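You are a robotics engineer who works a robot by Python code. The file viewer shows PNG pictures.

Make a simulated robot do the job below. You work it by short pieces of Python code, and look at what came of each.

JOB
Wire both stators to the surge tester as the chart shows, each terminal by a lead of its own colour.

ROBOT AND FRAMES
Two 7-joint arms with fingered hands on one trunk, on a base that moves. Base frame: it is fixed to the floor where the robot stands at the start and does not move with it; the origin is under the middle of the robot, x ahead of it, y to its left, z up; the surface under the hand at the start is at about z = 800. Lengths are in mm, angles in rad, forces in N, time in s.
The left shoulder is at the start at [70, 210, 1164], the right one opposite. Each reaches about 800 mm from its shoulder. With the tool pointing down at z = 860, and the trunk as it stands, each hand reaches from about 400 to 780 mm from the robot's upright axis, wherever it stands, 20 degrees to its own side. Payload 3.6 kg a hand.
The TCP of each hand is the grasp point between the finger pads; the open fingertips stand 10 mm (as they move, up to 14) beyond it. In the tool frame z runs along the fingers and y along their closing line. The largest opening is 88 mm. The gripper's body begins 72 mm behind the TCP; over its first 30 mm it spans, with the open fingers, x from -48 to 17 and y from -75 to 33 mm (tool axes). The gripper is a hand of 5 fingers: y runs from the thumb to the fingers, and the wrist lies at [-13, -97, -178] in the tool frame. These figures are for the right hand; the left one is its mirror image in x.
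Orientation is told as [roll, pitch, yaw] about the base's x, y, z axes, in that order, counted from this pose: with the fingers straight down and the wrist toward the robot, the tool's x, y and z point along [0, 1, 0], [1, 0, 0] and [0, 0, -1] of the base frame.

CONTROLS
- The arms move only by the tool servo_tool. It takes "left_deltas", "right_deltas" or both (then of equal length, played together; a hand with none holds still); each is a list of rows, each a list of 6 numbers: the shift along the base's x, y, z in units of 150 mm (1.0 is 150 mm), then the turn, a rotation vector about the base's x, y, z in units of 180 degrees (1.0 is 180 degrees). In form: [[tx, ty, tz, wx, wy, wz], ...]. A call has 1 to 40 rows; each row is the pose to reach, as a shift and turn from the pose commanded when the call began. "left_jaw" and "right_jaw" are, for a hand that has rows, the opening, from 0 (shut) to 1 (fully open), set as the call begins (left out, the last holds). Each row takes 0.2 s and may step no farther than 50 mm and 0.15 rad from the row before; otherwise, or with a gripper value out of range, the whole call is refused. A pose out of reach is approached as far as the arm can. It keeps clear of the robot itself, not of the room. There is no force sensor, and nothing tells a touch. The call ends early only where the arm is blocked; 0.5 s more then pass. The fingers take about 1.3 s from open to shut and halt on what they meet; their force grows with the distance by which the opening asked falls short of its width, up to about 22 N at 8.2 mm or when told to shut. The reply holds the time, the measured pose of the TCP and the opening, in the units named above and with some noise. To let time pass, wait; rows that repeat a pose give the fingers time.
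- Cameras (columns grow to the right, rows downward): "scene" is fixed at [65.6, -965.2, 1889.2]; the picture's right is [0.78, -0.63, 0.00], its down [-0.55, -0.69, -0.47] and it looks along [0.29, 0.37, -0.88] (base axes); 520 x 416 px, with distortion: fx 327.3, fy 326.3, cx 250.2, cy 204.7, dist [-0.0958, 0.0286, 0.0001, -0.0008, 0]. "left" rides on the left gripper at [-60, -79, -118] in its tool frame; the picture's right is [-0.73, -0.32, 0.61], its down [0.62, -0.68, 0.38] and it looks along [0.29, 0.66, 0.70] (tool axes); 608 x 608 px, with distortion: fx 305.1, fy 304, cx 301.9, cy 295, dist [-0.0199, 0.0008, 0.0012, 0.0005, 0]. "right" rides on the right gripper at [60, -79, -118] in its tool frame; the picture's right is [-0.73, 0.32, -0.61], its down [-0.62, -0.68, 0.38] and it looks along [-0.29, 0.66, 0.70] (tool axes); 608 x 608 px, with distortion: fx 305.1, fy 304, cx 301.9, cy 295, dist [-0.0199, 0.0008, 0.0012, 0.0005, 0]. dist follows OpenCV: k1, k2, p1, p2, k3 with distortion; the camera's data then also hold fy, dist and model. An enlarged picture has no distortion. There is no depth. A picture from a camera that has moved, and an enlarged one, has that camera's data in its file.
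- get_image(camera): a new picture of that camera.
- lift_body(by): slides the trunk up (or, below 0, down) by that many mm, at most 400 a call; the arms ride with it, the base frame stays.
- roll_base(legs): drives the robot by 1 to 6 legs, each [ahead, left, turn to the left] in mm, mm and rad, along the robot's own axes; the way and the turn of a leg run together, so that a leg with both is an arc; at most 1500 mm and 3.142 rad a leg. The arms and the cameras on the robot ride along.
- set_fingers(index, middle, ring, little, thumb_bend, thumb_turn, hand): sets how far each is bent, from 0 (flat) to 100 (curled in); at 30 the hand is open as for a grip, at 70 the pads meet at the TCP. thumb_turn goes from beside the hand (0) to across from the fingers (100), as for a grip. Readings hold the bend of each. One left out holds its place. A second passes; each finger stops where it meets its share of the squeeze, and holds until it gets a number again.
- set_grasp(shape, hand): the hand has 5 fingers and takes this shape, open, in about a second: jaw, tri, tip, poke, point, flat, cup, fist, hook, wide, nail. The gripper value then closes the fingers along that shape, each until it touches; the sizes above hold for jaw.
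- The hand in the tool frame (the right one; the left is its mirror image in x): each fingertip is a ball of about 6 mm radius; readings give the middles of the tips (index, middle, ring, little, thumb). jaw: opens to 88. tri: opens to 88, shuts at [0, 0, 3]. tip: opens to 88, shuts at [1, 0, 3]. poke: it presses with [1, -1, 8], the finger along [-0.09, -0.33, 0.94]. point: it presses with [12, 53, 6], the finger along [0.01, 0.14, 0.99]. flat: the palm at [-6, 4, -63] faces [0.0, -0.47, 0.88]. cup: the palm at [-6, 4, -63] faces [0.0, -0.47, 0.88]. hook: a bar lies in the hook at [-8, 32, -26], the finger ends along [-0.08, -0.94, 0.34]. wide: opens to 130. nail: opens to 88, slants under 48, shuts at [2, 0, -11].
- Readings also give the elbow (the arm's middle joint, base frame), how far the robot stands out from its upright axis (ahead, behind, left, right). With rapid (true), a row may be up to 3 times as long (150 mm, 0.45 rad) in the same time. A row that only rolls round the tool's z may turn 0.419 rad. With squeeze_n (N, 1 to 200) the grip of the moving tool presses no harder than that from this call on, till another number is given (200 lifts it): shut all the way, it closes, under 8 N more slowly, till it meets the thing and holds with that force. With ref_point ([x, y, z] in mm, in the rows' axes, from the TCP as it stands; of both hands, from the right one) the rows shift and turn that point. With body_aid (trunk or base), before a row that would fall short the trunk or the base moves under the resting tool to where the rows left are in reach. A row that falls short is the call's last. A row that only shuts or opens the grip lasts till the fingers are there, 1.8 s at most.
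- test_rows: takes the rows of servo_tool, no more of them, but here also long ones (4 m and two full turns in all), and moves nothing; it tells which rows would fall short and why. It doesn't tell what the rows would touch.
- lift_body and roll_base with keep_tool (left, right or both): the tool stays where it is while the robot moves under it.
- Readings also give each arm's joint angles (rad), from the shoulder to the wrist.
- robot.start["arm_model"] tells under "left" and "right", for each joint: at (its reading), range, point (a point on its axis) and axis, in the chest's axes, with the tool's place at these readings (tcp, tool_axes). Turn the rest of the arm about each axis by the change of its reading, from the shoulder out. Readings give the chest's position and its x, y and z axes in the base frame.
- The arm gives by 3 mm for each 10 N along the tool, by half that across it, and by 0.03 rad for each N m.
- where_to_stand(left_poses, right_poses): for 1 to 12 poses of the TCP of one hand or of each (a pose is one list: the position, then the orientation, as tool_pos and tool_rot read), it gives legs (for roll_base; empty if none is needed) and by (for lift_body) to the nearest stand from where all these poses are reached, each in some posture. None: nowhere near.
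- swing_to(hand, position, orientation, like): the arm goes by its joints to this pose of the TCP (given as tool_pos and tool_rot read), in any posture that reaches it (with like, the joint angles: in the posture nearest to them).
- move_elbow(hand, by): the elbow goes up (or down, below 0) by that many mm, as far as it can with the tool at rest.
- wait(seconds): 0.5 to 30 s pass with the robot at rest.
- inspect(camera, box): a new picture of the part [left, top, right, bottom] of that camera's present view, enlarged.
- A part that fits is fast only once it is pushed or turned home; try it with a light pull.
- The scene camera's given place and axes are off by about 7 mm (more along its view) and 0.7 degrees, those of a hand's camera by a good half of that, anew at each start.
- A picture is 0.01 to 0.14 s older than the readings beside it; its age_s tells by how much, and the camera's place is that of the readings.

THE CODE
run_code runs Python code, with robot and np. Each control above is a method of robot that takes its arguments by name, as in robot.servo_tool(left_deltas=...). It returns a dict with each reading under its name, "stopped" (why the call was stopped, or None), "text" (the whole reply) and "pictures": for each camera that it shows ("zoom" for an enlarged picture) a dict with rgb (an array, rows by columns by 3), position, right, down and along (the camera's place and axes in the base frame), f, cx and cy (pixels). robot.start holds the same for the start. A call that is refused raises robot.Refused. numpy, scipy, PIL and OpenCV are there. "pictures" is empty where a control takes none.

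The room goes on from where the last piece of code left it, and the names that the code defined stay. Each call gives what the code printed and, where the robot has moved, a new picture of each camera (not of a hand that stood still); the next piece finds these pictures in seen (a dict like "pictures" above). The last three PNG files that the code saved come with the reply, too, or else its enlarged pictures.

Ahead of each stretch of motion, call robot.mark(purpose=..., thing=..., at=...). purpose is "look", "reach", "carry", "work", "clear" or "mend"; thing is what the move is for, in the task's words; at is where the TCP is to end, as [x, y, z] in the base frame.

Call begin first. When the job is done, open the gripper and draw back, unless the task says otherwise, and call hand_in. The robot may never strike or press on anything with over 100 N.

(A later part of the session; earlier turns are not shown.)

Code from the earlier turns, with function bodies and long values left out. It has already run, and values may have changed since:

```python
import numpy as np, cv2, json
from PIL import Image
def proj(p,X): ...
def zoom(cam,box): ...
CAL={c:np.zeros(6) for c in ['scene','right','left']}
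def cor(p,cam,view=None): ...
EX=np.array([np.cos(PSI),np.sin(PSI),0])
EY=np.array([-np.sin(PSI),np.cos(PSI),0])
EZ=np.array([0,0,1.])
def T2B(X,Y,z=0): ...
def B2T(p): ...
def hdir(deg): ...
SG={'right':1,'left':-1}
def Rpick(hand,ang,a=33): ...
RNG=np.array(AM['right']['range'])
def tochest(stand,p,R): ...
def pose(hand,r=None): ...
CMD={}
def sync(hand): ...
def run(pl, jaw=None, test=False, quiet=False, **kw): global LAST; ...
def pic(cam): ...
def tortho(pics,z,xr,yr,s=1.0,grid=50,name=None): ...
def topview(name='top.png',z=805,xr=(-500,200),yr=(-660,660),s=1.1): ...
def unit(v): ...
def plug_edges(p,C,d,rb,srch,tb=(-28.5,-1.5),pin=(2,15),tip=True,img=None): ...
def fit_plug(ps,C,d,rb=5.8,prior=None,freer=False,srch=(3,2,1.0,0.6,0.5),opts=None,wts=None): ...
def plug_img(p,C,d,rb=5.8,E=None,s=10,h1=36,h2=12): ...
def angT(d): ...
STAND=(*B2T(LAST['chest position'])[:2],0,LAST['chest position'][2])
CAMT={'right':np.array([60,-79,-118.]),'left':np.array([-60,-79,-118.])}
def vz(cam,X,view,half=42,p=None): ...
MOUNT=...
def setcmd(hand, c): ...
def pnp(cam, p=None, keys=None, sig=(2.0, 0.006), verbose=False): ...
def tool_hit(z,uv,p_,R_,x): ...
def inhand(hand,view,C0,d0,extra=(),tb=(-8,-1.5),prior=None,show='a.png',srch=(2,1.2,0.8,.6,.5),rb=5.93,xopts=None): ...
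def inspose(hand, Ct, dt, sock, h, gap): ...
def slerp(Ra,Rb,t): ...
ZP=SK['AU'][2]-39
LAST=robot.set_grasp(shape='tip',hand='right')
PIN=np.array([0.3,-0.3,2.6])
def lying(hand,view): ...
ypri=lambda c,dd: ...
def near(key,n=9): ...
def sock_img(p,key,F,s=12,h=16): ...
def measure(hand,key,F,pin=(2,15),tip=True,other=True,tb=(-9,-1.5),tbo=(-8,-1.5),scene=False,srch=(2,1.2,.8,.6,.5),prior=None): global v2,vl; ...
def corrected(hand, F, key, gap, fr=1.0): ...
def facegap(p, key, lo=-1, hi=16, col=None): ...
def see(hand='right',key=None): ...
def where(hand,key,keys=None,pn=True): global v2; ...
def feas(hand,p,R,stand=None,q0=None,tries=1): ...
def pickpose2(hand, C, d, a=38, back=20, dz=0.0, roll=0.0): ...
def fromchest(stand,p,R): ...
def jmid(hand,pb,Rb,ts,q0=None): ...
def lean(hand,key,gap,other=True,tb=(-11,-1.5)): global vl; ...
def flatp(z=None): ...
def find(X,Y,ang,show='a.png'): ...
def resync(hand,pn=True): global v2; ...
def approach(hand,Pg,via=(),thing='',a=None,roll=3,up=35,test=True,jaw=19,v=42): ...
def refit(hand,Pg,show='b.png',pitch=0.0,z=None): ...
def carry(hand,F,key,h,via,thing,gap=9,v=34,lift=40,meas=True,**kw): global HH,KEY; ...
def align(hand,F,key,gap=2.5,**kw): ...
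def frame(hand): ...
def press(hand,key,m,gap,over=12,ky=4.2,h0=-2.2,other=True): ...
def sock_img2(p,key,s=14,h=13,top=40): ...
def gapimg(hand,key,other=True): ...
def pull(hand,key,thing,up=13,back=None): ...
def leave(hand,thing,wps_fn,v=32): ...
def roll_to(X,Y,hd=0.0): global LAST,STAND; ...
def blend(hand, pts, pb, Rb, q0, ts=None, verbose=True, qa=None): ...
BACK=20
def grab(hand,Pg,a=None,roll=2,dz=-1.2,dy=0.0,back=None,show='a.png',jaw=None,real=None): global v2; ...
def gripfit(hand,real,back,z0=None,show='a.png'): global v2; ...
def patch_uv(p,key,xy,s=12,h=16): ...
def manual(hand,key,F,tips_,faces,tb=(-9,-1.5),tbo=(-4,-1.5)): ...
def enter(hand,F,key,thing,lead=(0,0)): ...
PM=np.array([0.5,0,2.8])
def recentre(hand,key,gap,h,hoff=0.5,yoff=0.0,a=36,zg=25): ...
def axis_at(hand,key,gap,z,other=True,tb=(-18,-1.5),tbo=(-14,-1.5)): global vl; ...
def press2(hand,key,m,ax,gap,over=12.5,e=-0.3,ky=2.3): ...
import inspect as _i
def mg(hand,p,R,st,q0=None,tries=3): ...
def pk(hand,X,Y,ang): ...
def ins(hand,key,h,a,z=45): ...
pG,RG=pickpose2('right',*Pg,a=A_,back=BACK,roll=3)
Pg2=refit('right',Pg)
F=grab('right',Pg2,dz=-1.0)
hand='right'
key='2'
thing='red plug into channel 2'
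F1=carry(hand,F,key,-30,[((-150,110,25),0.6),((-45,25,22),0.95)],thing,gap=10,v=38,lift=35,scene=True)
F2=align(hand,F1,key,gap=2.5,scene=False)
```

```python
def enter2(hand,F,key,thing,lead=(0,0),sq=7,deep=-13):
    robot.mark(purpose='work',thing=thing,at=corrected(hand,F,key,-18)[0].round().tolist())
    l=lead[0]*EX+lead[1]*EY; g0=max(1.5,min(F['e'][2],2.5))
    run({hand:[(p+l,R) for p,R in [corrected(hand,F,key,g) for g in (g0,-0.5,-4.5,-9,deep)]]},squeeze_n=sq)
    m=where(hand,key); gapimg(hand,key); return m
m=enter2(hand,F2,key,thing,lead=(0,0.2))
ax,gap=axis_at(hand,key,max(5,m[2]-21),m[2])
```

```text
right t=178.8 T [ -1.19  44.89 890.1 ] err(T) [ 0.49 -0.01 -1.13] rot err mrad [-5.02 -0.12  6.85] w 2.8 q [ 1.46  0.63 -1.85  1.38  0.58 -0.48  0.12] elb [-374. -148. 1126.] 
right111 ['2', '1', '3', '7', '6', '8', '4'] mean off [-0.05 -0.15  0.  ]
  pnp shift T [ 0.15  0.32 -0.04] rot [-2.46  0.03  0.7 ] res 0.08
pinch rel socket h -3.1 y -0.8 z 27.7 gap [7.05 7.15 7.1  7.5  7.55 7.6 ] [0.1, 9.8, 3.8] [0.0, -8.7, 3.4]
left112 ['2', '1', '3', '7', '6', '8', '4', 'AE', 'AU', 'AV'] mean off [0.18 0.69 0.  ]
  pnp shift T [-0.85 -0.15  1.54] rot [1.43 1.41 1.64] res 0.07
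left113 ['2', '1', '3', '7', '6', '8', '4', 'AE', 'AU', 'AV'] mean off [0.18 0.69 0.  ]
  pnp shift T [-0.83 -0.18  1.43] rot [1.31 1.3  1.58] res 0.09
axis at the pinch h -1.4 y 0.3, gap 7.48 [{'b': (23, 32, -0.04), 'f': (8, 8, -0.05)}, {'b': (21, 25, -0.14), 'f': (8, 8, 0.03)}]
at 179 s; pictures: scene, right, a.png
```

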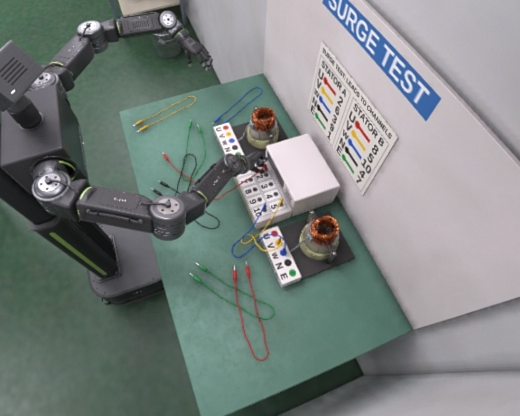

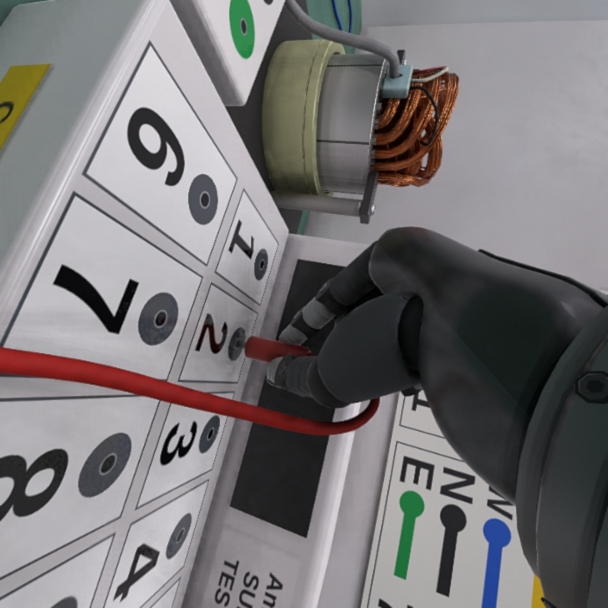

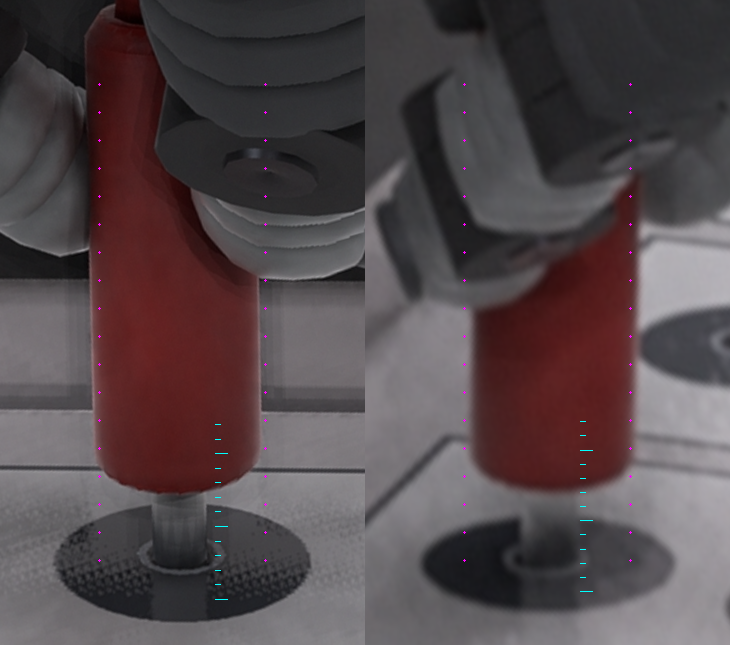

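```python
p0,Rr=CMD[hand]; h_,y=frame(hand)
run({hand:[(p0+2.0*h_-1.5*EZ-0.3*y,Rr),(p0+3.0*h_-5*EZ-0.8*y,Rr)]},squeeze_n=14)
m=where(hand,key); ax,gap=axis_at(hand,key,5,m[2]); gapimg(hand,key)
```

```text
right t=180.0 T [ -0.4   44.72 888.3 ] err(T) [-0.92  2.02  2.07] rot err mrad [-4.41 -2.27  7.85] w 0.8 q [ 1.46  0.62 -1.85  1.36  0.58 -0.46  0.12] elb [-372. -146. 1126.] 
right114 ['1', '3', '7', '6', '8', '4'] mean off [-0.51 -0.48  0.  ]
  pnp shift T [0.15 0.8  0.02] rot [-0.31 -0.53 -1.15] res 0.02
pinch rel socket h -1.1 y -0.9 z 25.0 gap [6.4  6.3  6.3  6.15 6.2  6.1 ] [0.5, 10.1, 3.8] [-0.6, -8.0, 2.4]
left115 ['2', '1', '3', '7', '6', '8', '4', 'AE', 'AU', 'AV', '10'] mean off [1.01 4.68 0.  ]
  pnp shift T [-0.76 -0.46  1.74] rot [-0.81  1.87  0.72] res 0.09
axis at the pinch h 0.9 y 0.4, gap 5.84 [{'b': (26, 32, -0.04), 'f': (8, 8, -0.02)}, {'b': (22, 24, -0.12), 'f': (8, 8, 0.02)}]
left116 ['2', '1', '3', '7', '6', '8', '4', 'AE', 'AU', 'AV', '10'] mean off [1.01 4.68 0.  ]
  pnp shift T [-0.75 -0.45  1.73] rot [-0.82  1.89  0.72] res 0.09
at 180 s; pictures: scene, a.png
```

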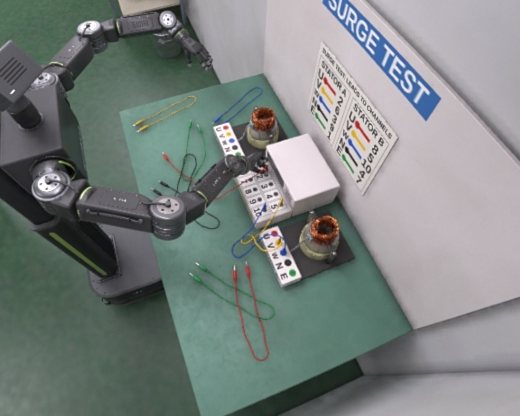

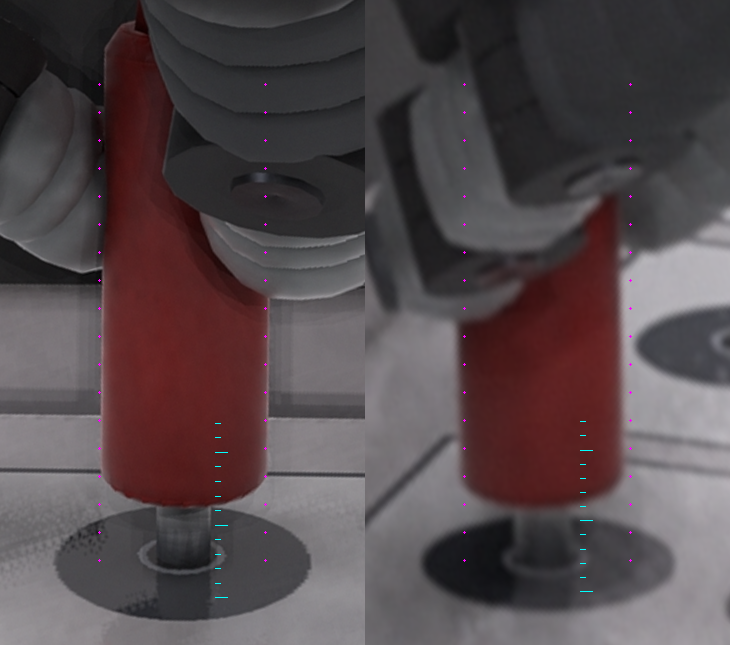

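```python
p0,Rr=CMD[hand]; h_,y=frame(hand)
run({hand:[(p0-0.8*h_-3.5*EZ-0.8*y,Rr),(p0-1.0*h_-7*EZ-1.6*y,Rr),(p0-1.0*h_-10.5*EZ-2.0*y,Rr)]},squeeze_n=20)
m=where(hand,key); gapimg(hand,key); ax,gap=axis_at(hand,key,1.5,m[2])
```

```text
right t=181.0 T [ -0.94  44.13 880.7 ] err(T) [0.4  2.66 4.97] rot err mrad [-8.16 -7.06  7.86] w 0.9 q [ 1.43  0.62 -1.83  1.36  0.55 -0.46  0.14] elb [-378. -146. 1118.] 
right117 ['2', '1', '3', '7', '6', '8', '4'] mean off [-0.25  0.33  0.  ]
  pnp shift T [-0.   -0.17 -0.  ] rot [-0.12 -1.06 -0.27] res 0.03
pinch rel socket h -2.3 y -1.7 z 17.9 gap [0.3  0.3  0.25 0.3  0.4  0.35] [0.3, 11.0, 3.7] [-1.8, -8.0, 2.3]
left118 ['1', '3', '7', '6', '8', 'AE', 'AU', 'AV', '10'] mean off [1.  4.5 0. ]
  pnp shift T [-0.53 -0.53  1.56] rot [-1.04  2.04  0.55] res 0.08
left119 ['1', '3', '7', '6', '8', 'AE', 'AU', 'AV', '10'] mean off [1.   4.51 0.  ]
  pnp shift T [-0.56 -0.51  1.59] rot [-0.99  1.97  0.57] res 0.08
axis at the pinch h 0.1 y 0.2, gap -1.67 [{'b': (29, 32, -0.06), 'f': (7, 8, 0.05)}, {'b': (17, 25, -0.02), 'f': (8, 8, -0.02)}]
at 181 s; pictures: scene, right, a.png
```

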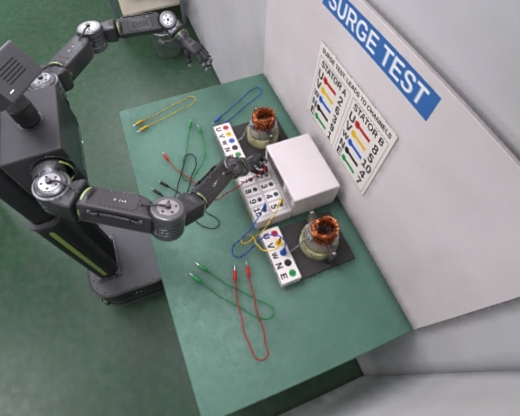

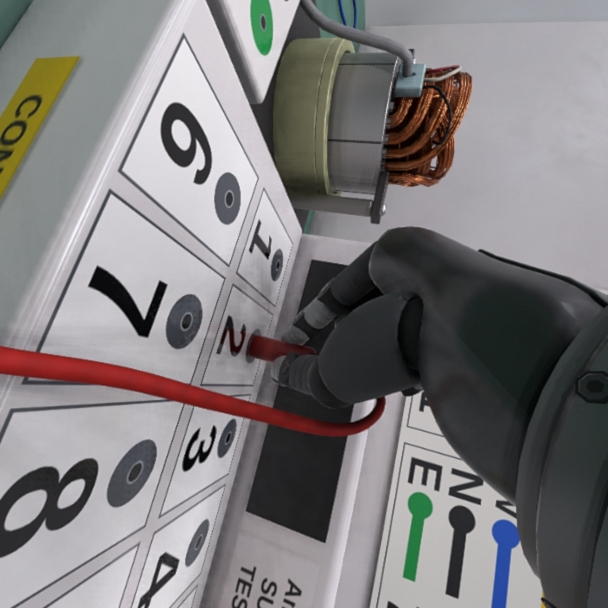

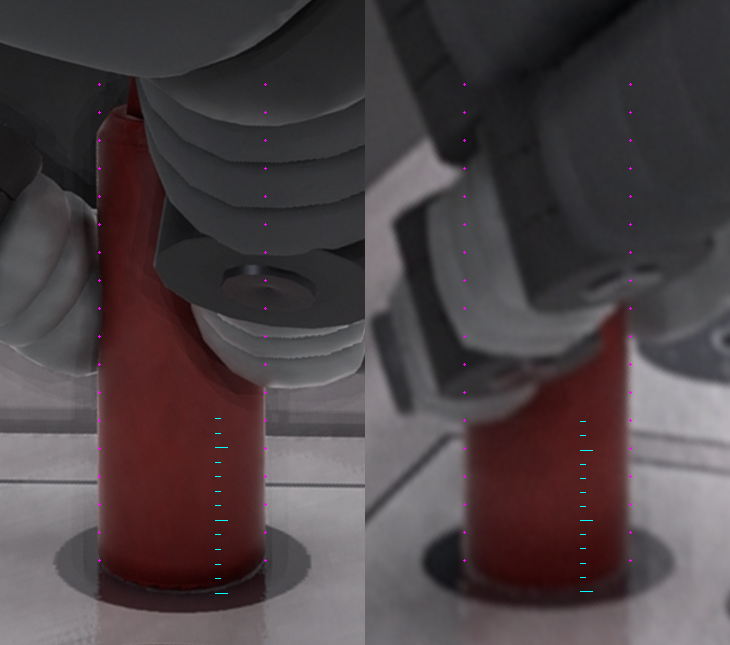

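```python
m=pull(hand,key,'red plug in channel 2',up=10,back=1.8*frame(hand)[1])
topview(z=ZP,xr=(-480,260),yr=(-200,680),s=1.4)
```

```text
right t=182.3 T [  0.7   44.24 884.4 ] err(T) [ 1.15  1.21 -1.33] rot err mrad [-6.31  2.77  6.85] w 2.0 q [ 1.45  0.62 -1.87  1.36  0.56 -0.45  0.15] elb [-374. -145. 1124.] 
right120 ['1', '3', '7', '6', '8', '4'] mean off [-0.56  0.37  0.  ]
  pnp shift T [ 0.34 -0.21  0.02] rot [ 0.53 -0.98  0.  ] res 0.02
pinch rel socket h -0.9 y -1.0 z 20.7 gap [0.5  0.5  0.4  0.4  0.45 0.4 ] [0.9, 9.9, 4.0] [1.0, -9.5, 3.0]
at 182 s; pictures: scene, c.png, top.png
```

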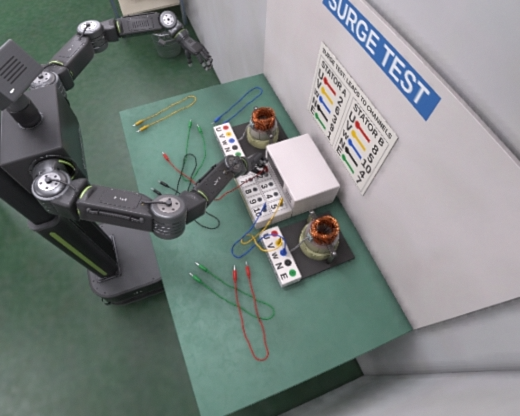

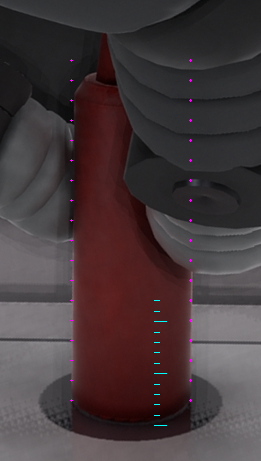

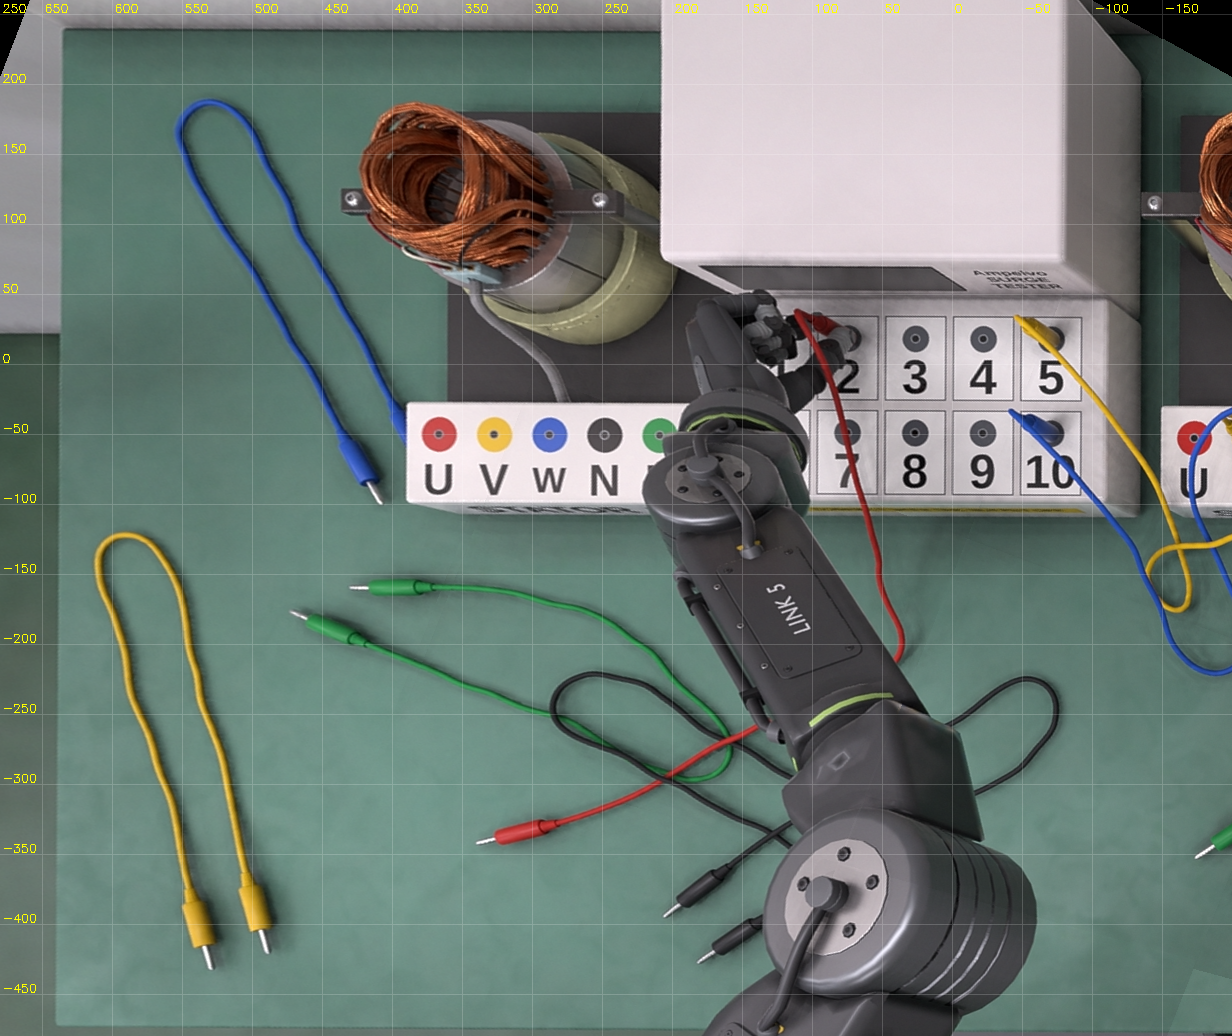

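```python
print(MOUNT,CAL,CAMT,PIN,PM,SG)
QL=np.array(LAST['left_joint angles'])
itemsL={'b1':pk('left',-85,420,212),'b2':pk('left',-66,392,212),'k2a':pk('left',-362,15,243),'k2b':pk('left',-402,33,245),'yA':pk('left',-405,497,190)}
for k,h in (('3',0),('3',20),('AW',0),('AN',0),('9',0),('6',10),('AV',0)):
    itemsL[k+'/%d'%h]=ins('left',k,h,40)
print('      ',' '.join('%8s'%k for k in itemsL))
for X in (-700,):
  for Y in (-75,0,75,150,225,300):
    print(X,Y,' '.join('%8.2f'%mg('left',*v,(X,Y,0,1161)) for v in itemsL.values()))
itemsR={'b1':pk('right',-85,420,212),'g1':pk('right',-159,410,92),'g2':pk('right',-182,460,68),'yA':pk('right',-405,497,190),'1':ins('right','1',-20,40),'AE':ins('right','AE',-10,40),'AW':ins('right','AW',0,40)}
print('      ',' '.join('%8s'%k for k in itemsR))
for Y in (150,225,300): print(X,Y,' '.join('%8.2f'%mg('right',*v,(X,Y,0,1161)) for v in itemsR.values()))
```

```text
{'right': (array([  57.5,  -76.9, -118.6]), array([[-0.73, -0.62, -0.3 ],
       [ 0.31, -0.68,  0.66],
       [-0.61,  0.39,  0.69]])), 'left': (array([ -64.3,  -77.3, -120.1]), array([[-0.73,  0.62,  0.28],
       [-0.32, -0.68,  0.66],
       [ 0.6 ,  0.39,  0.7 ]]))} {'scene': array([  1.78,   0.76, -12.2 ,   0.01,   0.01,   0.01]), 'right': array([ 2.46, -0.21,  0.02, -0.  ,  0.01,  0.01]), 'left': array([ 1.39, -2.37,  0.09,  0.  ,  0.  , -0.01])} {'right': array([  60.,  -79., -118.]), 'left': array([ -60.,  -79., -118.])} [ 0.3 -0.3  2.6] [0.5 0.  2.8] {'right': 1, 'left': -1}
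             b1       b2      k2a      k2b       yA      3/0     3/20     AW/0     AN/0      9/0     6/10     AV/0
-700 -75    -1.46    -1.48     0.36     0.24    -1.04     0.91     0.86     0.72     0.82     0.96     0.86     0.60
-700 0    -1.12    -1.17     0.36     0.22    -0.89     0.73     0.66     0.92     1.01     0.75     0.87     0.82
-700 75    -0.84    -0.93     0.41     0.27    -0.24     0.51     0.43     0.99     0.96     0.53     0.81     1.01
-700 150    -0.65    -0.77     0.54     0.38     0.07     0.23     0.10     0.95     0.96     0.27     0.67     0.96
-700 225    -0.53    -0.69     0.62     0.51     0.21    -0.60    -2.27     0.96     0.86    -0.99     0.44     0.96
-700 300    -0.53    -0.73     0.37     0.43     0.34    -1.97    -3.43     0.76     0.65    -3.44     0.16     0.86
             b1       g1       g2       yA        1       AE       AW
-700 150    -2.72     0.27    -0.17    -2.95     0.84     0.76     0.58
-700 225    -2.23     0.52     0.25    -1.18     0.94     0.87     0.80
-700 300    -1.79     0.67     0.25     0.21     0.96     0.89     0.88
at 182 s; pictures: none, as the robot has not moved
```

```python
np.set_printoptions(precision=2,suppress=True,linewidth=200)
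print(RNG.T)
def pka(hand,X,Y,ang,a): return pickpose2(hand,T2B(X,Y,ZP),hdir(ang),a=a,back=20,roll=2)
res=[]
for hand_ in ('left','right'):
  for X in (-700,-640):
    for Y in (75,225,330):
      for hd in (0,25,-25):
        for z in (1160,1060,1260):
          if hand_=='right' and (Y<200 or hd<0): continue
          q,err,m_,P=feas(hand_,*pka(hand_,-85,420,212,36),stand=(X,Y,hd,z),tries=3)
          res.append((m_ if err<1 else -err/100,hand_,X,Y,hd,z,q))
res.sort(key=lambda r:-r[0])
for r in res[:14]: print(r)
```

```text
[[-1.15 -0.4  -2.57  0.03 -2.86 -1.41 -3.  ]
 [ 2.97  2.57  2.57  2.51  2.86  1.41  3.  ]]
(np.float64(0.3878176772296331), 'left', -640, 330, -25, 1160, array([ 0.84,  1.12, -1.2 ,  1.23,  2.31, -1.03, -0.7 ]))
(np.float64(0.3471840834571549), 'left', -640, 330, -25, 1060, array([ 1.17,  1.27, -1.41,  1.43,  2.35, -1.07, -0.52]))
(np.float64(0.3285937564948527), 'left', -640, 330, -25, 1260, array([ 0.68,  0.86, -1.06,  0.84,  2.26, -1.09, -0.94]))
(np.float64(0.19272035650994757), 'left', -640, 225, -25, 1160, array([ 0.75,  1.21, -1.14,  1.04,  2.42, -1.22, -0.94]))
(np.float64(0.18807409956511356), 'left', -700, 330, -25, 1060, array([ 1.26,  1.07, -1.45,  1.04,  2.38, -1.23, -0.64]))
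(np.float64(0.18645276196303584), 'left', -700, 330, -25, 1160, array([ 1.01,  0.9 , -1.28,  0.76,  2.34, -1.23, -0.84]))
(np.float64(0.17644405330597546), 'left', -640, 330, 0, 1060, array([ 1.37,  0.48, -1.57,  0.88,  2.35, -1.24, -0.61]))
(np.float64(0.16178169029822853), 'left', -640, 225, -25, 1060, array([ 1.16,  1.39, -1.45,  1.26,  2.47, -1.25, -0.77]))
(np.float64(0.13204089836111166), 'left', -640, 330, 0, 1160, array([ 1.18,  0.29, -1.47,  0.5 ,  2.29, -1.28, -0.85]))
(np.float64(0.08406175342681443), 'left', -640, 225, -25, 1260, array([ 1.08,  0.84, -2.44,  0.51, -2.78, -1.27, -1.48]))
(np.float64(0.0), 'left', -640, 225, 0, 1060, array([ 1.4 ,  0.58, -1.65,  0.71,  2.46, -1.41, -0.82]))
(np.float64(-0.03744378509794781), 'left', -700, 225, -25, 1060, array([ 1.29,  1.14, -1.55,  0.81,  2.5 , -1.41, -0.87]))
(np.float64(-0.07615601703195335), 'left', -640, 225, 0, 1160, array([ 1.18,  0.42, -1.47,  0.4 ,  2.31, -1.41, -1.01]))
(np.float64(-0.20976547389066624), 'left', -700, 330, 0, 1060, array([ 1.36,  0.26, -1.47,  0.43,  2.29, -1.35, -0.74]))
at 182 s; pictures: none, as the robot has not moved
```

```python
QB=np.array([1.18,0.42,-1.47,0.6,2.31,-1.2,-0.9])
for st in [(-700,225,0,1161),(-660,225,0,1161),(-620,225,0,1161),(-620,225,0,1080),(-650,225,-15,1161),(-650,225,-25,1161),(-650,260,-20,1120),(-620,225,-20,1161),(-620,160,-25,1161),(-620,225,-35,1161)]:
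    row=[mg('left',*pka('left',*b,a),st,q0=QB,tries=1) for b in ((-85,420,212),(-66,392,212)) for a in (15,25,33)]
    row+=[mg('left',*ins('left',k,h,a),st,q0=np.array([1.2,0.3,-1.5,1.3,0.5,-0.5,0]),tries=3) for k,h,a in (('3',0,30),('3',0,52),('AW',0,30),('AW',0,52))]
    row+=[mg('right',*v,st) for v in (pk('right',-159,410,92),ins('right','1',-20,40),ins('right','AE',-10,40),ins('right','AU',-10,40))]
    print(st,np.array(row))
z=zoom('scene',[0,120,230,330]); Image.fromarray(z['rgb']).save('a.png')
```

```text
(-700, 225, 0, 1161) [-0.02 -0.36 -0.5  -0.25 -0.52 -0.65 -0.87 -1.98  0.95  0.89  0.52  0.94  0.87  0.53]
(-660, 225, 0, 1161) [ 0.39  0.13 -0.22  0.36 -0.08 -0.3   0.1  -1.46  0.77  0.9   0.57  0.85  0.75  0.59]
(-620, 225, 0, 1161) [0.49 0.31 0.13 0.48 0.29 0.08 0.21 0.12 0.6  0.72 0.48 0.74 0.59 0.52]
(-620, 225, 0, 1080) [0.43 0.28 0.14 0.43 0.27 0.12 0.25 0.16 0.49 0.65 0.4  0.66 0.49 0.49]
(-650, 225, -15, 1161) [0.52 0.33 0.17 0.52 0.33 0.16 0.59 0.54 0.5  0.61 0.26 0.73 0.68 0.24]
(-650, 225, -25, 1161) [ 0.61  0.39  0.22  0.59  0.39  0.22  0.66  0.76  0.38  0.47  0.04  0.44  0.43 -0.09]
(-650, 260, -20, 1120) [0.56 0.4  0.26 0.55 0.4  0.26 0.63 0.59 0.39 0.52 0.28 0.68 0.66 0.24]
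(-620, 225, -20, 1161) [0.63 0.44 0.28 0.62 0.44 0.29 0.61 0.73 0.33 0.42 0.21 0.67 0.62 0.18]
(-620, 160, -25, 1161) [ 0.42  0.36  0.16  0.53  0.35  0.17  0.58  0.7   0.27  0.36 -0.83  0.39  0.33 -1.17]
(-620, 225, -35, 1161) [ 0.38  0.17  0.05  0.41  0.22  0.22  0.49  0.64  0.19  0.26 -0.6   0.26  0.27 -1.13]
at 182 s; pictures: a.png
```

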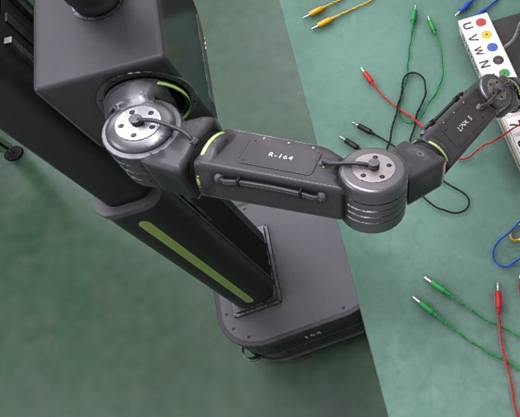

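```python
ST2=(-648,228,-16,STAND[3])
pP,RP=T2B(-300,-165,965),Rpick('right',88,40)
print(feas('right',pP,RP,stand=ST2,tries=2)[:3])
pP0,RP0=fromchest(STAND,*tochest(ST2,pP,RP)); print(B2T(pP0))
pl_,Rl_=pose('left'); pl2,Rl2=fromchest(ST2,*tochest(STAND,pl_,Rl_)); print('left after',B2T(pl2),[B2T(pl2+Rl2@np.array(t)) for t in LAST['left_fingertips']])
leave('right','red plug in channel 2',lambda p0,Rr,h_,y:[(p0-80*h_+75*EZ+10*y,slerp(Rr,RP0,0.08)),(T2B(-170,70,1005),slerp(Rr,RP0,0.5)),(pP0,RP0)],v=38)
```

```text
(array([ 1.35,  1.54, -1.57,  1.94,  2.2 , -0.66,  0.  ]), np.float64(1.8951280346957282e-13), np.float64(0.569580057986667))
[-255.71  -57.45  965.  ]
left after [ 32.01 382.53 995.6 ] [array([  42.1 ,  335.15, 1006.84]), array([  55.81,  338.93, 1005.51]), array([  68.95,  343.14, 1008.68]), array([  79.57,  353.87, 1023.85]), array([ 16.71, 427.54, 981.4 ])]
17 rows: every row is in reach
right t=187.6 T [-255.29  -58.28  961.6 ] err(T) [ 0.42 -0.84 -3.4 ] rot err mrad [-7.56 -6.53  8.61] w 16.1 q [ 1.39  1.52 -1.61  1.94  2.2  -0.66 -0.01] elb [-598. -290. 1151.]
at 188 s; pictures: scene, right
```

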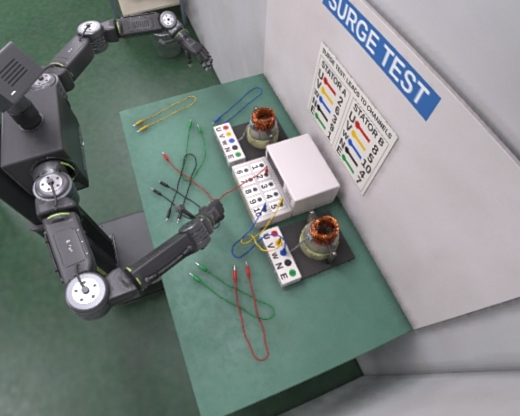

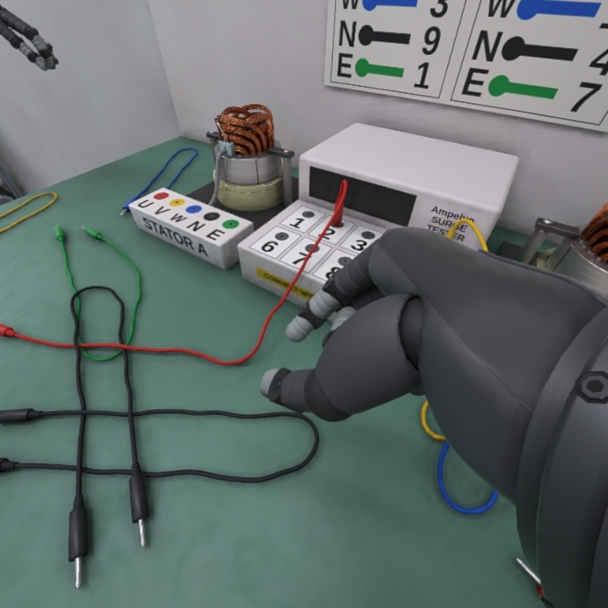

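```python
REFR=dict(z=zoom('right',[235,270,375,410]),z2=zoom('right',[340,210,608,478]),tips=np.array(LAST['right_fingertips']),full=pic('right'))
print(REFR['tips'])
v2=pnp('right'); pr=cor(pic('right'),'right',v2); pl_=cor(pic('left'),'left',pnp('left'))
ims=[]
for p_,cam in ((pr,'right'),(pl_,'left')):
    z=vz(cam,T2B(95,260,920),v2 if cam=='right' else None,half=130); im=np.ascontiguousarray(z['rgb'])
    for zz in (950,975,1000):
        for t in np.linspace(0,2*np.pi,40): 
            u=proj(z,T2B(95+45*np.cos(t),260+45*np.sin(t),zz)); cv2.circle(im,(int(u[0]),int(u[1])),2,(0,255,255),-1)
    ims.append(im)
Image.fromarray(np.hstack(ims)).save('a.png')
```

```text
[[ -0.1  16.2   3.9]
 [ -6.5  -3.2 -40.1]
 [-20.8  -5.4 -44.9]
 [-30.   -6.3 -52.2]
 [ -0.1 -15.5   3.6]]
right121 ['AU', 'AV', 'AW', 'AN', 'AE', '1', '6', '7', '3', '8'] mean off [-3.34 -3.31  0.  ]
  pnp shift T [-1.41  1.31  2.12] rot [ 0.91 -1.07 -0.89] res 0.06
left122 ['AU', 'AV', 'AW', 'AN', 'AE', '1', '2', '3', '4', '6', '7', '5', '8', '9', '10', 'BV'] mean off [0.82 0.74 0.  ]
  pnp shift T [-0.33 -0.06  1.52] rot [ 1.31  1.46 -0.4 ] res 0.19
at 188 s; pictures: a.png
```

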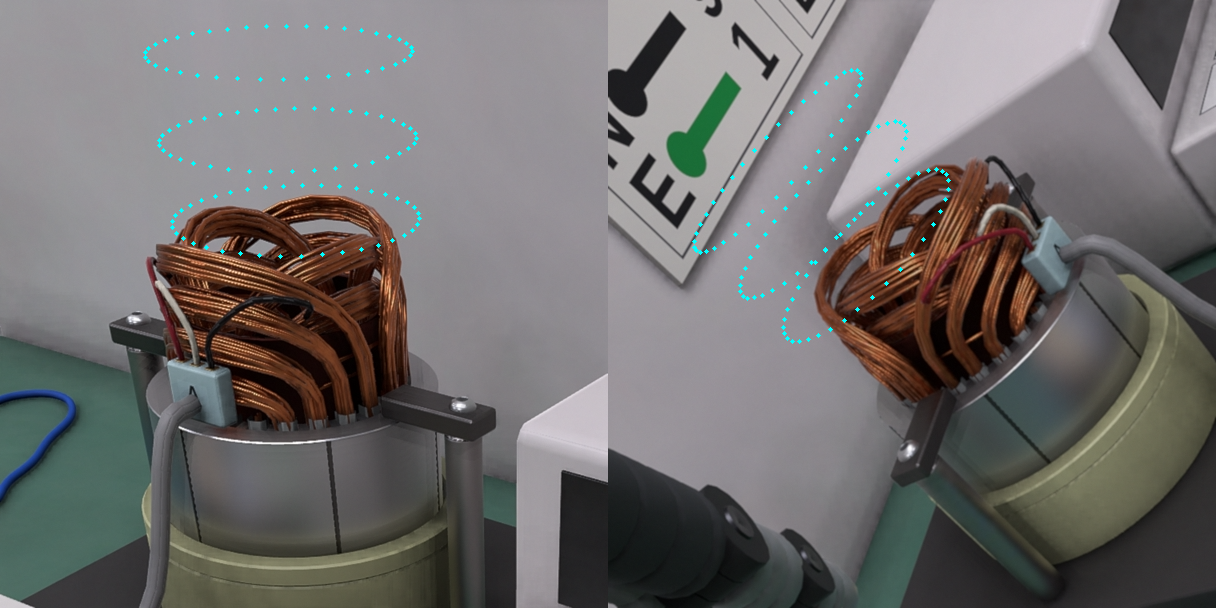

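```python
Pb=find(-85,420,212)
pG,RG=pickpose2('left',*Pb,a=33,back=BACK,roll=3)
robot.mark(purpose='reach',thing='blue plug for channel 3',at=pG.round().tolist())
roll_to(-648,228,-16)
LAST=robot.set_grasp(shape='tip',hand='left'); sync('left')
print(LAST['left_fingertips'],B2T(LAST['left_tool_pos']))
print(feas('left',pG,RG)[:3])
```

```text
Traceback (most recent call last):
  File "code119", line 1, in <module>
    Pb=find(-85,420,212)
  File "code70", line 5, in find
    F=fit_plug([zs],C,d,rb=5.88,prior=flatp(),srch=(4,3,2,1.2,.8,.6)); print('scene fit',B2T(F['C']),round(angT(F['d']),1),F['info'])
  File "code17", line 49, in fit_plug
    Es=[plug_edges(p,C,d,rb,sr,img=im,**o) for p,o,im in zip(ps,opts,imgs)]
        ~~~~~~~~~~^^^^^^^^^^^^^^^^^^^^^^^^
  File "code17", line 25, in plug_edges
    ts=np.arange(pin[0],pin[1]+.01,1.0); P=C+ts[:,None]*d+sg*RP*n
                                           ~~~~~~~~~~~~~~^~~~~~~~
ValueError: operands could not be broadcast together with shapes (14,3) (3,3)
at 188 s; pictures: 1679_zoom.png
```

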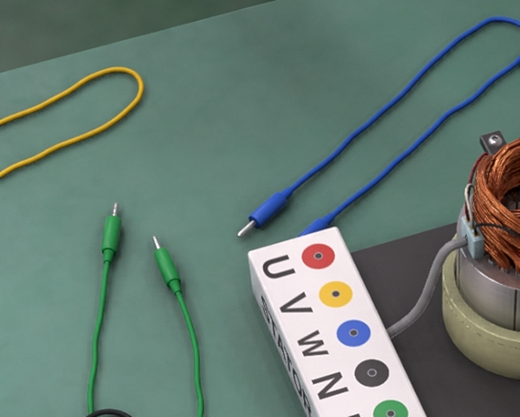

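```python
import types,dis,builtins
used=set()
def names(co):
    for i_ in dis.get_instructions(co):
        if i_.opname=='LOAD_GLOBAL': used.add(i_.argval)
    for c_ in co.co_consts:
        if isinstance(c_,types.CodeType): names(c_)
for k_,f_ in list(globals().items()):
    if isinstance(f_,types.FunctionType) and f_.__code__.co_filename.startswith('code'): names(f_.__code__)
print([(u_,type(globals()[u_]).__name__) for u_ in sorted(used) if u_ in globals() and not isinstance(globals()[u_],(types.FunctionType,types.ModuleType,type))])
import linecache,re
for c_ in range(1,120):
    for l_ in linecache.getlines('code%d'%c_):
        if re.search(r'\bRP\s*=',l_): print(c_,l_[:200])
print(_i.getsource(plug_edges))
```

```text
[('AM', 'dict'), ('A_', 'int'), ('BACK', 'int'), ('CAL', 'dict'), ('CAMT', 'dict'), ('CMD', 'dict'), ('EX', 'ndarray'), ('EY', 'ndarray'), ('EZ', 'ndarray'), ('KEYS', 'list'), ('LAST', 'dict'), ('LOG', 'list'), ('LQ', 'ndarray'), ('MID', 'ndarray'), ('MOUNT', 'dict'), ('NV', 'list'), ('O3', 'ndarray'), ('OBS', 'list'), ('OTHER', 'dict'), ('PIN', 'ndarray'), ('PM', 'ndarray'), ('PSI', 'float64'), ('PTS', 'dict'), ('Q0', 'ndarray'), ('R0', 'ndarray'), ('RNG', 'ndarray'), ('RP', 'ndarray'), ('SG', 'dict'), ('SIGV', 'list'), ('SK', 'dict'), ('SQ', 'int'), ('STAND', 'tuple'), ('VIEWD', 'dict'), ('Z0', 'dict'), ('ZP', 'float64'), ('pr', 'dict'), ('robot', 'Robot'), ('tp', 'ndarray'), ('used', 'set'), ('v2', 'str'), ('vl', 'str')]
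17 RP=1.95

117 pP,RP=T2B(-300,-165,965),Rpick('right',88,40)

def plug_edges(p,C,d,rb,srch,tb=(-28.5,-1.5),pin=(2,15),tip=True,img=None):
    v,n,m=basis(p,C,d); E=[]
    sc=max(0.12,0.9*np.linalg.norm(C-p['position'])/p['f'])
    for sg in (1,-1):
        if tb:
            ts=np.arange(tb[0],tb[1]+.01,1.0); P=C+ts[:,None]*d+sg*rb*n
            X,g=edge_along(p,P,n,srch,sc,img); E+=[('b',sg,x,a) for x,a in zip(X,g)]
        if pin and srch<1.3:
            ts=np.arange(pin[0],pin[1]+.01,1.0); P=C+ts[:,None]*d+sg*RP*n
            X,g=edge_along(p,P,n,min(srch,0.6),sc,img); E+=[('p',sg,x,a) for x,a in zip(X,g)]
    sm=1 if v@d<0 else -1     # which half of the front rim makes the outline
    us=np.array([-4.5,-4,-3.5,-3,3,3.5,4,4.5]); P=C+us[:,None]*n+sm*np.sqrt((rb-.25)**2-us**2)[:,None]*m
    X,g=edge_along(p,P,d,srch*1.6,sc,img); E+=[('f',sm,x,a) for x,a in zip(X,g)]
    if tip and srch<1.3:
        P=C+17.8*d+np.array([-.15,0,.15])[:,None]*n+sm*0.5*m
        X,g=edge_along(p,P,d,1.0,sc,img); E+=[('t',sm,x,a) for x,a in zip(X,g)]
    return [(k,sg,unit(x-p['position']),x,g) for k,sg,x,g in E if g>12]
at 188 s; pictures: none, as the robot has not moved
```

```python
RP=1.95
for k_,f_ in list(globals().items()):
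    if isinstance(f_,types.FunctionType) and f_.__code__.co_filename.startswith('code'):
        used=set(); names(f_.__code__)
        if 'pr' in used or 'tp' in used: print('uses pr/tp',k_)
Pb=find(-85,420,212)
pG,RG=pickpose2('left',*Pb,a=33,back=BACK,roll=3)
robot.mark(purpose='reach',thing='blue plug for channel 3',at=pG.round().tolist())
roll_to(-648,228,-16)
LAST=robot.set_grasp(shape='tip',hand='left'); sync('left')
print(LAST['left_fingertips'],B2T(LAST['left_tool_pos']))
print(feas('left',pG,RG)[:3])
```

```text
uses pr/tp look1
scene fit [-81.18 420.5  806.93] 212.3 [{'b': (28, 28, 0.01), 'p': (15, 22, -0.07), 'f': (5, 7, -0.0)}]
stand [-647.84  226.47  -16.   1160.7 ] [-12.4, -104.2, -0.594] None
[[0.1, 48.9, 2.6], [7.4, -2.6, -38.0], [20.7, -6.1, -44.0], [31.3, -6.8, -48.3], [-0.2, -49.6, 1.3]] [ 29.95 386.22 997.9 ]
(array([ 1.06,  0.96, -1.42,  0.88,  2.36, -1.23, -0.92]), np.float64(1.159586261045078e-13), np.float64(0.17884674035070547))
at 190 s; pictures: scene, right, left, a.png
```

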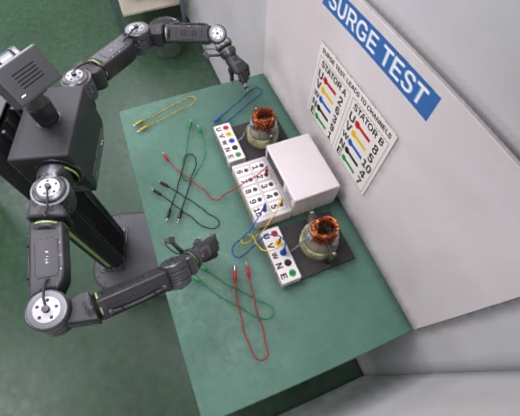

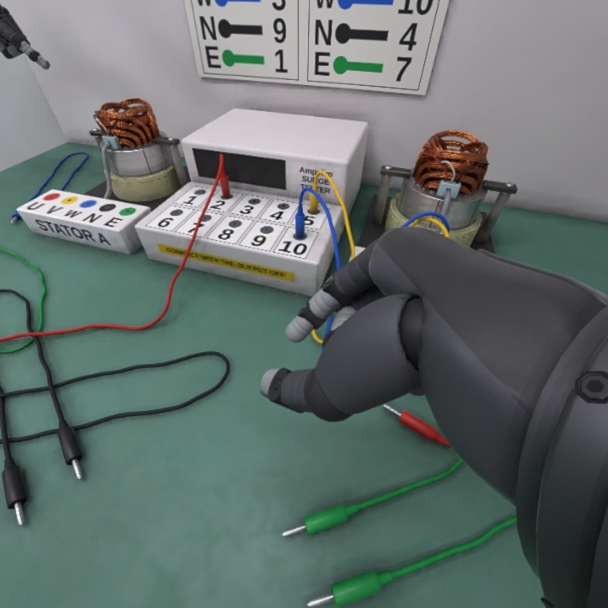

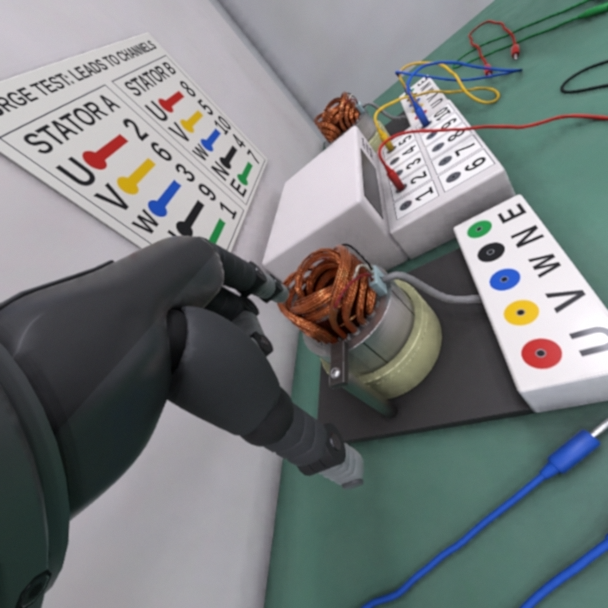

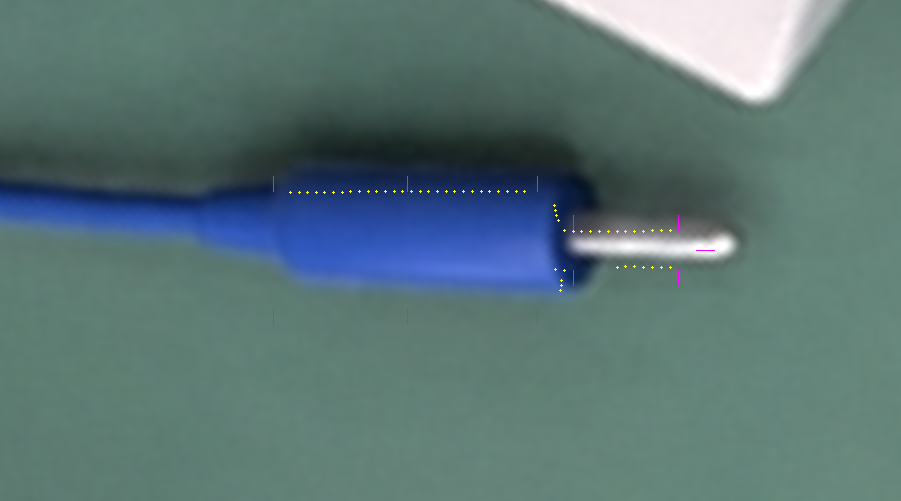

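```python
vl=pnp('left'); v2=pnp('right')
C0,d0=T2B(-66,392,ZP),hdir(212)
zl=vz('left',C0-8*d0,vl,45)
Fb=fit_plug([zl],C0,d0,rb=5.9,prior=flatp(),srch=(4,3,2,1.2,.8,.6)); print(B2T(Fb['C']),angT(Fb['d']),Fb['info'])
Image.fromarray(plug_img(zl,Fb['C'],Fb['d'],5.9,Fb['E'][0],h1=45,h2=25)).save('a.png')
Image.fromarray(zl['rgb']).save('b.png')
```

```text
left123 ['AU', 'AV', 'AW', 'AN', 'AE', '1', '2', '4', '5', '10', '6', '7', '8', 'BU', 'BW'] mean off [1.45 1.05 0.  ]
  pnp shift T [-1.07 -0.01  1.22] rot [0.53 1.91 0.95] res 0.06
right124 ['AU', 'AV', 'AW', 'AN', 'AE', '1', '2', '6', '7', '8', '3', '4', '9', '5', '10'] mean off [1.1  0.42 0.  ]
  pnp shift T [ 0.06  0.6  -1.1 ] rot [ 0.04 -0.52 -0.78] res 0.06
[-66.94 391.59 806.93] 209.64218269341424 [{'b': (28, 31, 0.01), 'p': (1, 3, 0.2), 'f': (3, 4, -0.12)}]
at 190 s; pictures: a.png, b.png
```

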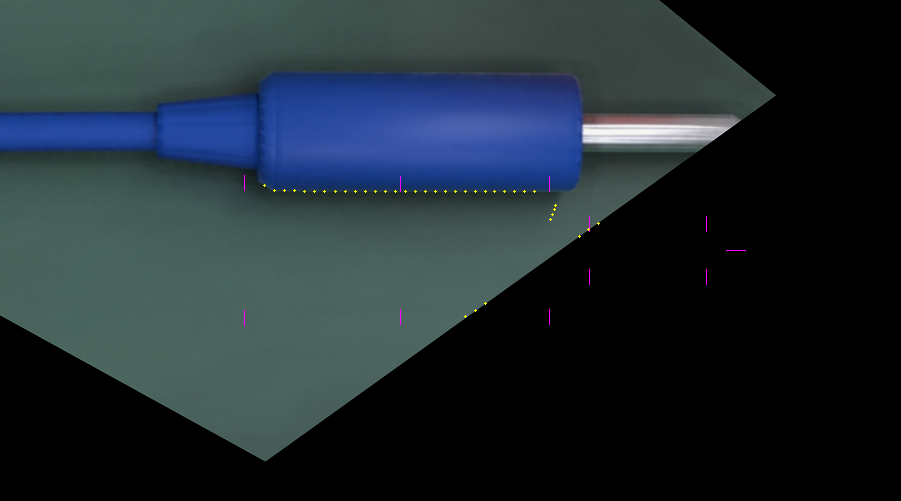

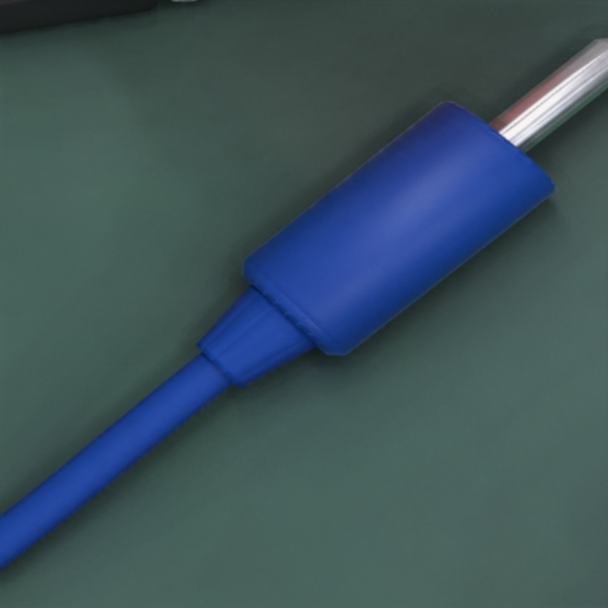

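```python
C0=Fb['C']+12*hdir(299.6)+2*Fb['d']; d0=Fb['d']
zl=vz('left',C0-8*d0,vl,45)
Fb=fit_plug([zl],C0,d0,rb=5.9,prior=flatp(),srch=(2,1.2,.8,.6)); print(B2T(Fb['C']),angT(Fb['d']),Fb['info'])
Image.fromarray(plug_img(zl,Fb['C'],Fb['d'],5.9,Fb['E'][0],h1=45,h2=25)).save('a.png')
pl_=cor(pic('left'),'left',vl)
tortho([pl_],845.5,(-140,140),(280,480),3.0,name='b.png')
tortho([pl_],804,(-140,140),(280,480),3.0,name='c.png');
```

```text
[-63.49 379.53 806.93] 209.63921824030052 [{'b': (56, 56, 0.06), 'p': (25, 26, -0.07), 'f': (8, 8, 0.01)}]
at 190 s; pictures: a.png, b.png, c.png
```

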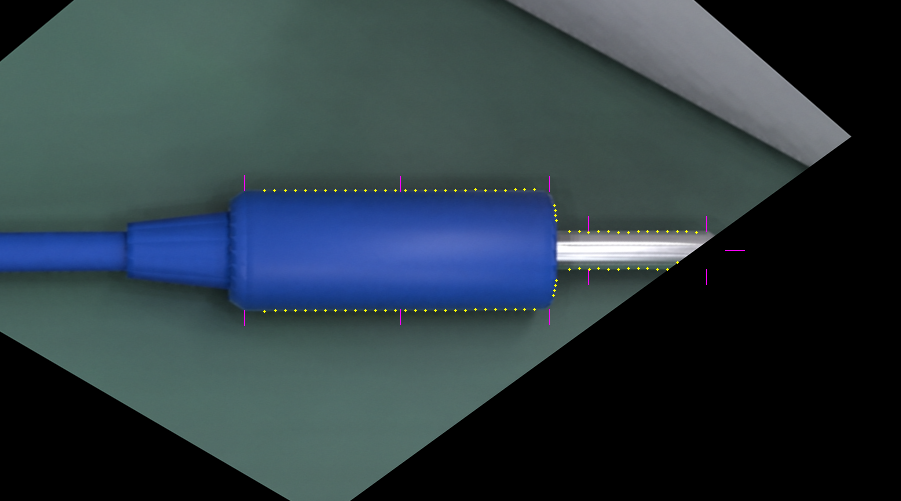

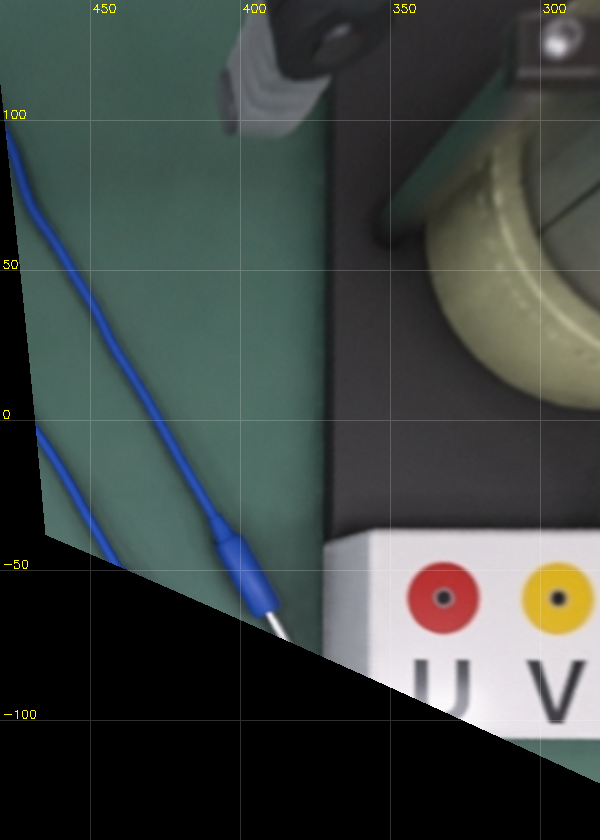

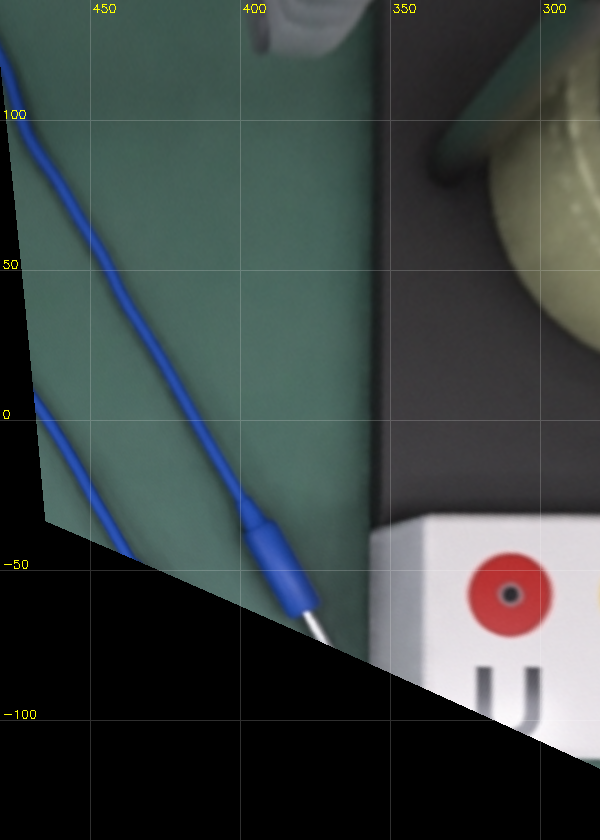

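```python
Pb=(Fb['C'],Fb['d'])
setcmd('left',pl_)
approach('left',Pb,via=[(T2B(-30,402,925),0.7)],thing='blue plug for channel 3',a=33,up=45,v=34)
print(LAST['left_fingertips'])
ZL=zoom('left',[229,270,369,410]); ZL2=zoom('left',[0,210,268,478])
Image.fromarray(np.vstack([np.hstack([REFR['z']['rgb'][:,::-1],ZL['rgb']]),np.hstack([REFR['z2']['rgb'][:,::-1],ZL2['rgb']])])).save('a.png')
```

```text
9 rows: every row is in reach
left t=192.2 T [-45.12 390.59 855.1 ] err(T) [-0.66  0.7   1.15] rot err mrad [-1.74  1.69  0.52] w 17.9 q [ 1.28  0.91 -1.63  0.91  2.45 -1.23 -0.86] elb [-269.  571. 1097.] 
[[-1.3, 14.2, 3.1], [7.6, -2.9, -41.2], [21.1, -6.1, -46.8], [30.2, -6.6, -52.1], [0.1, -15.6, 2.2]]
at 192 s; pictures: scene, left, a.png
```

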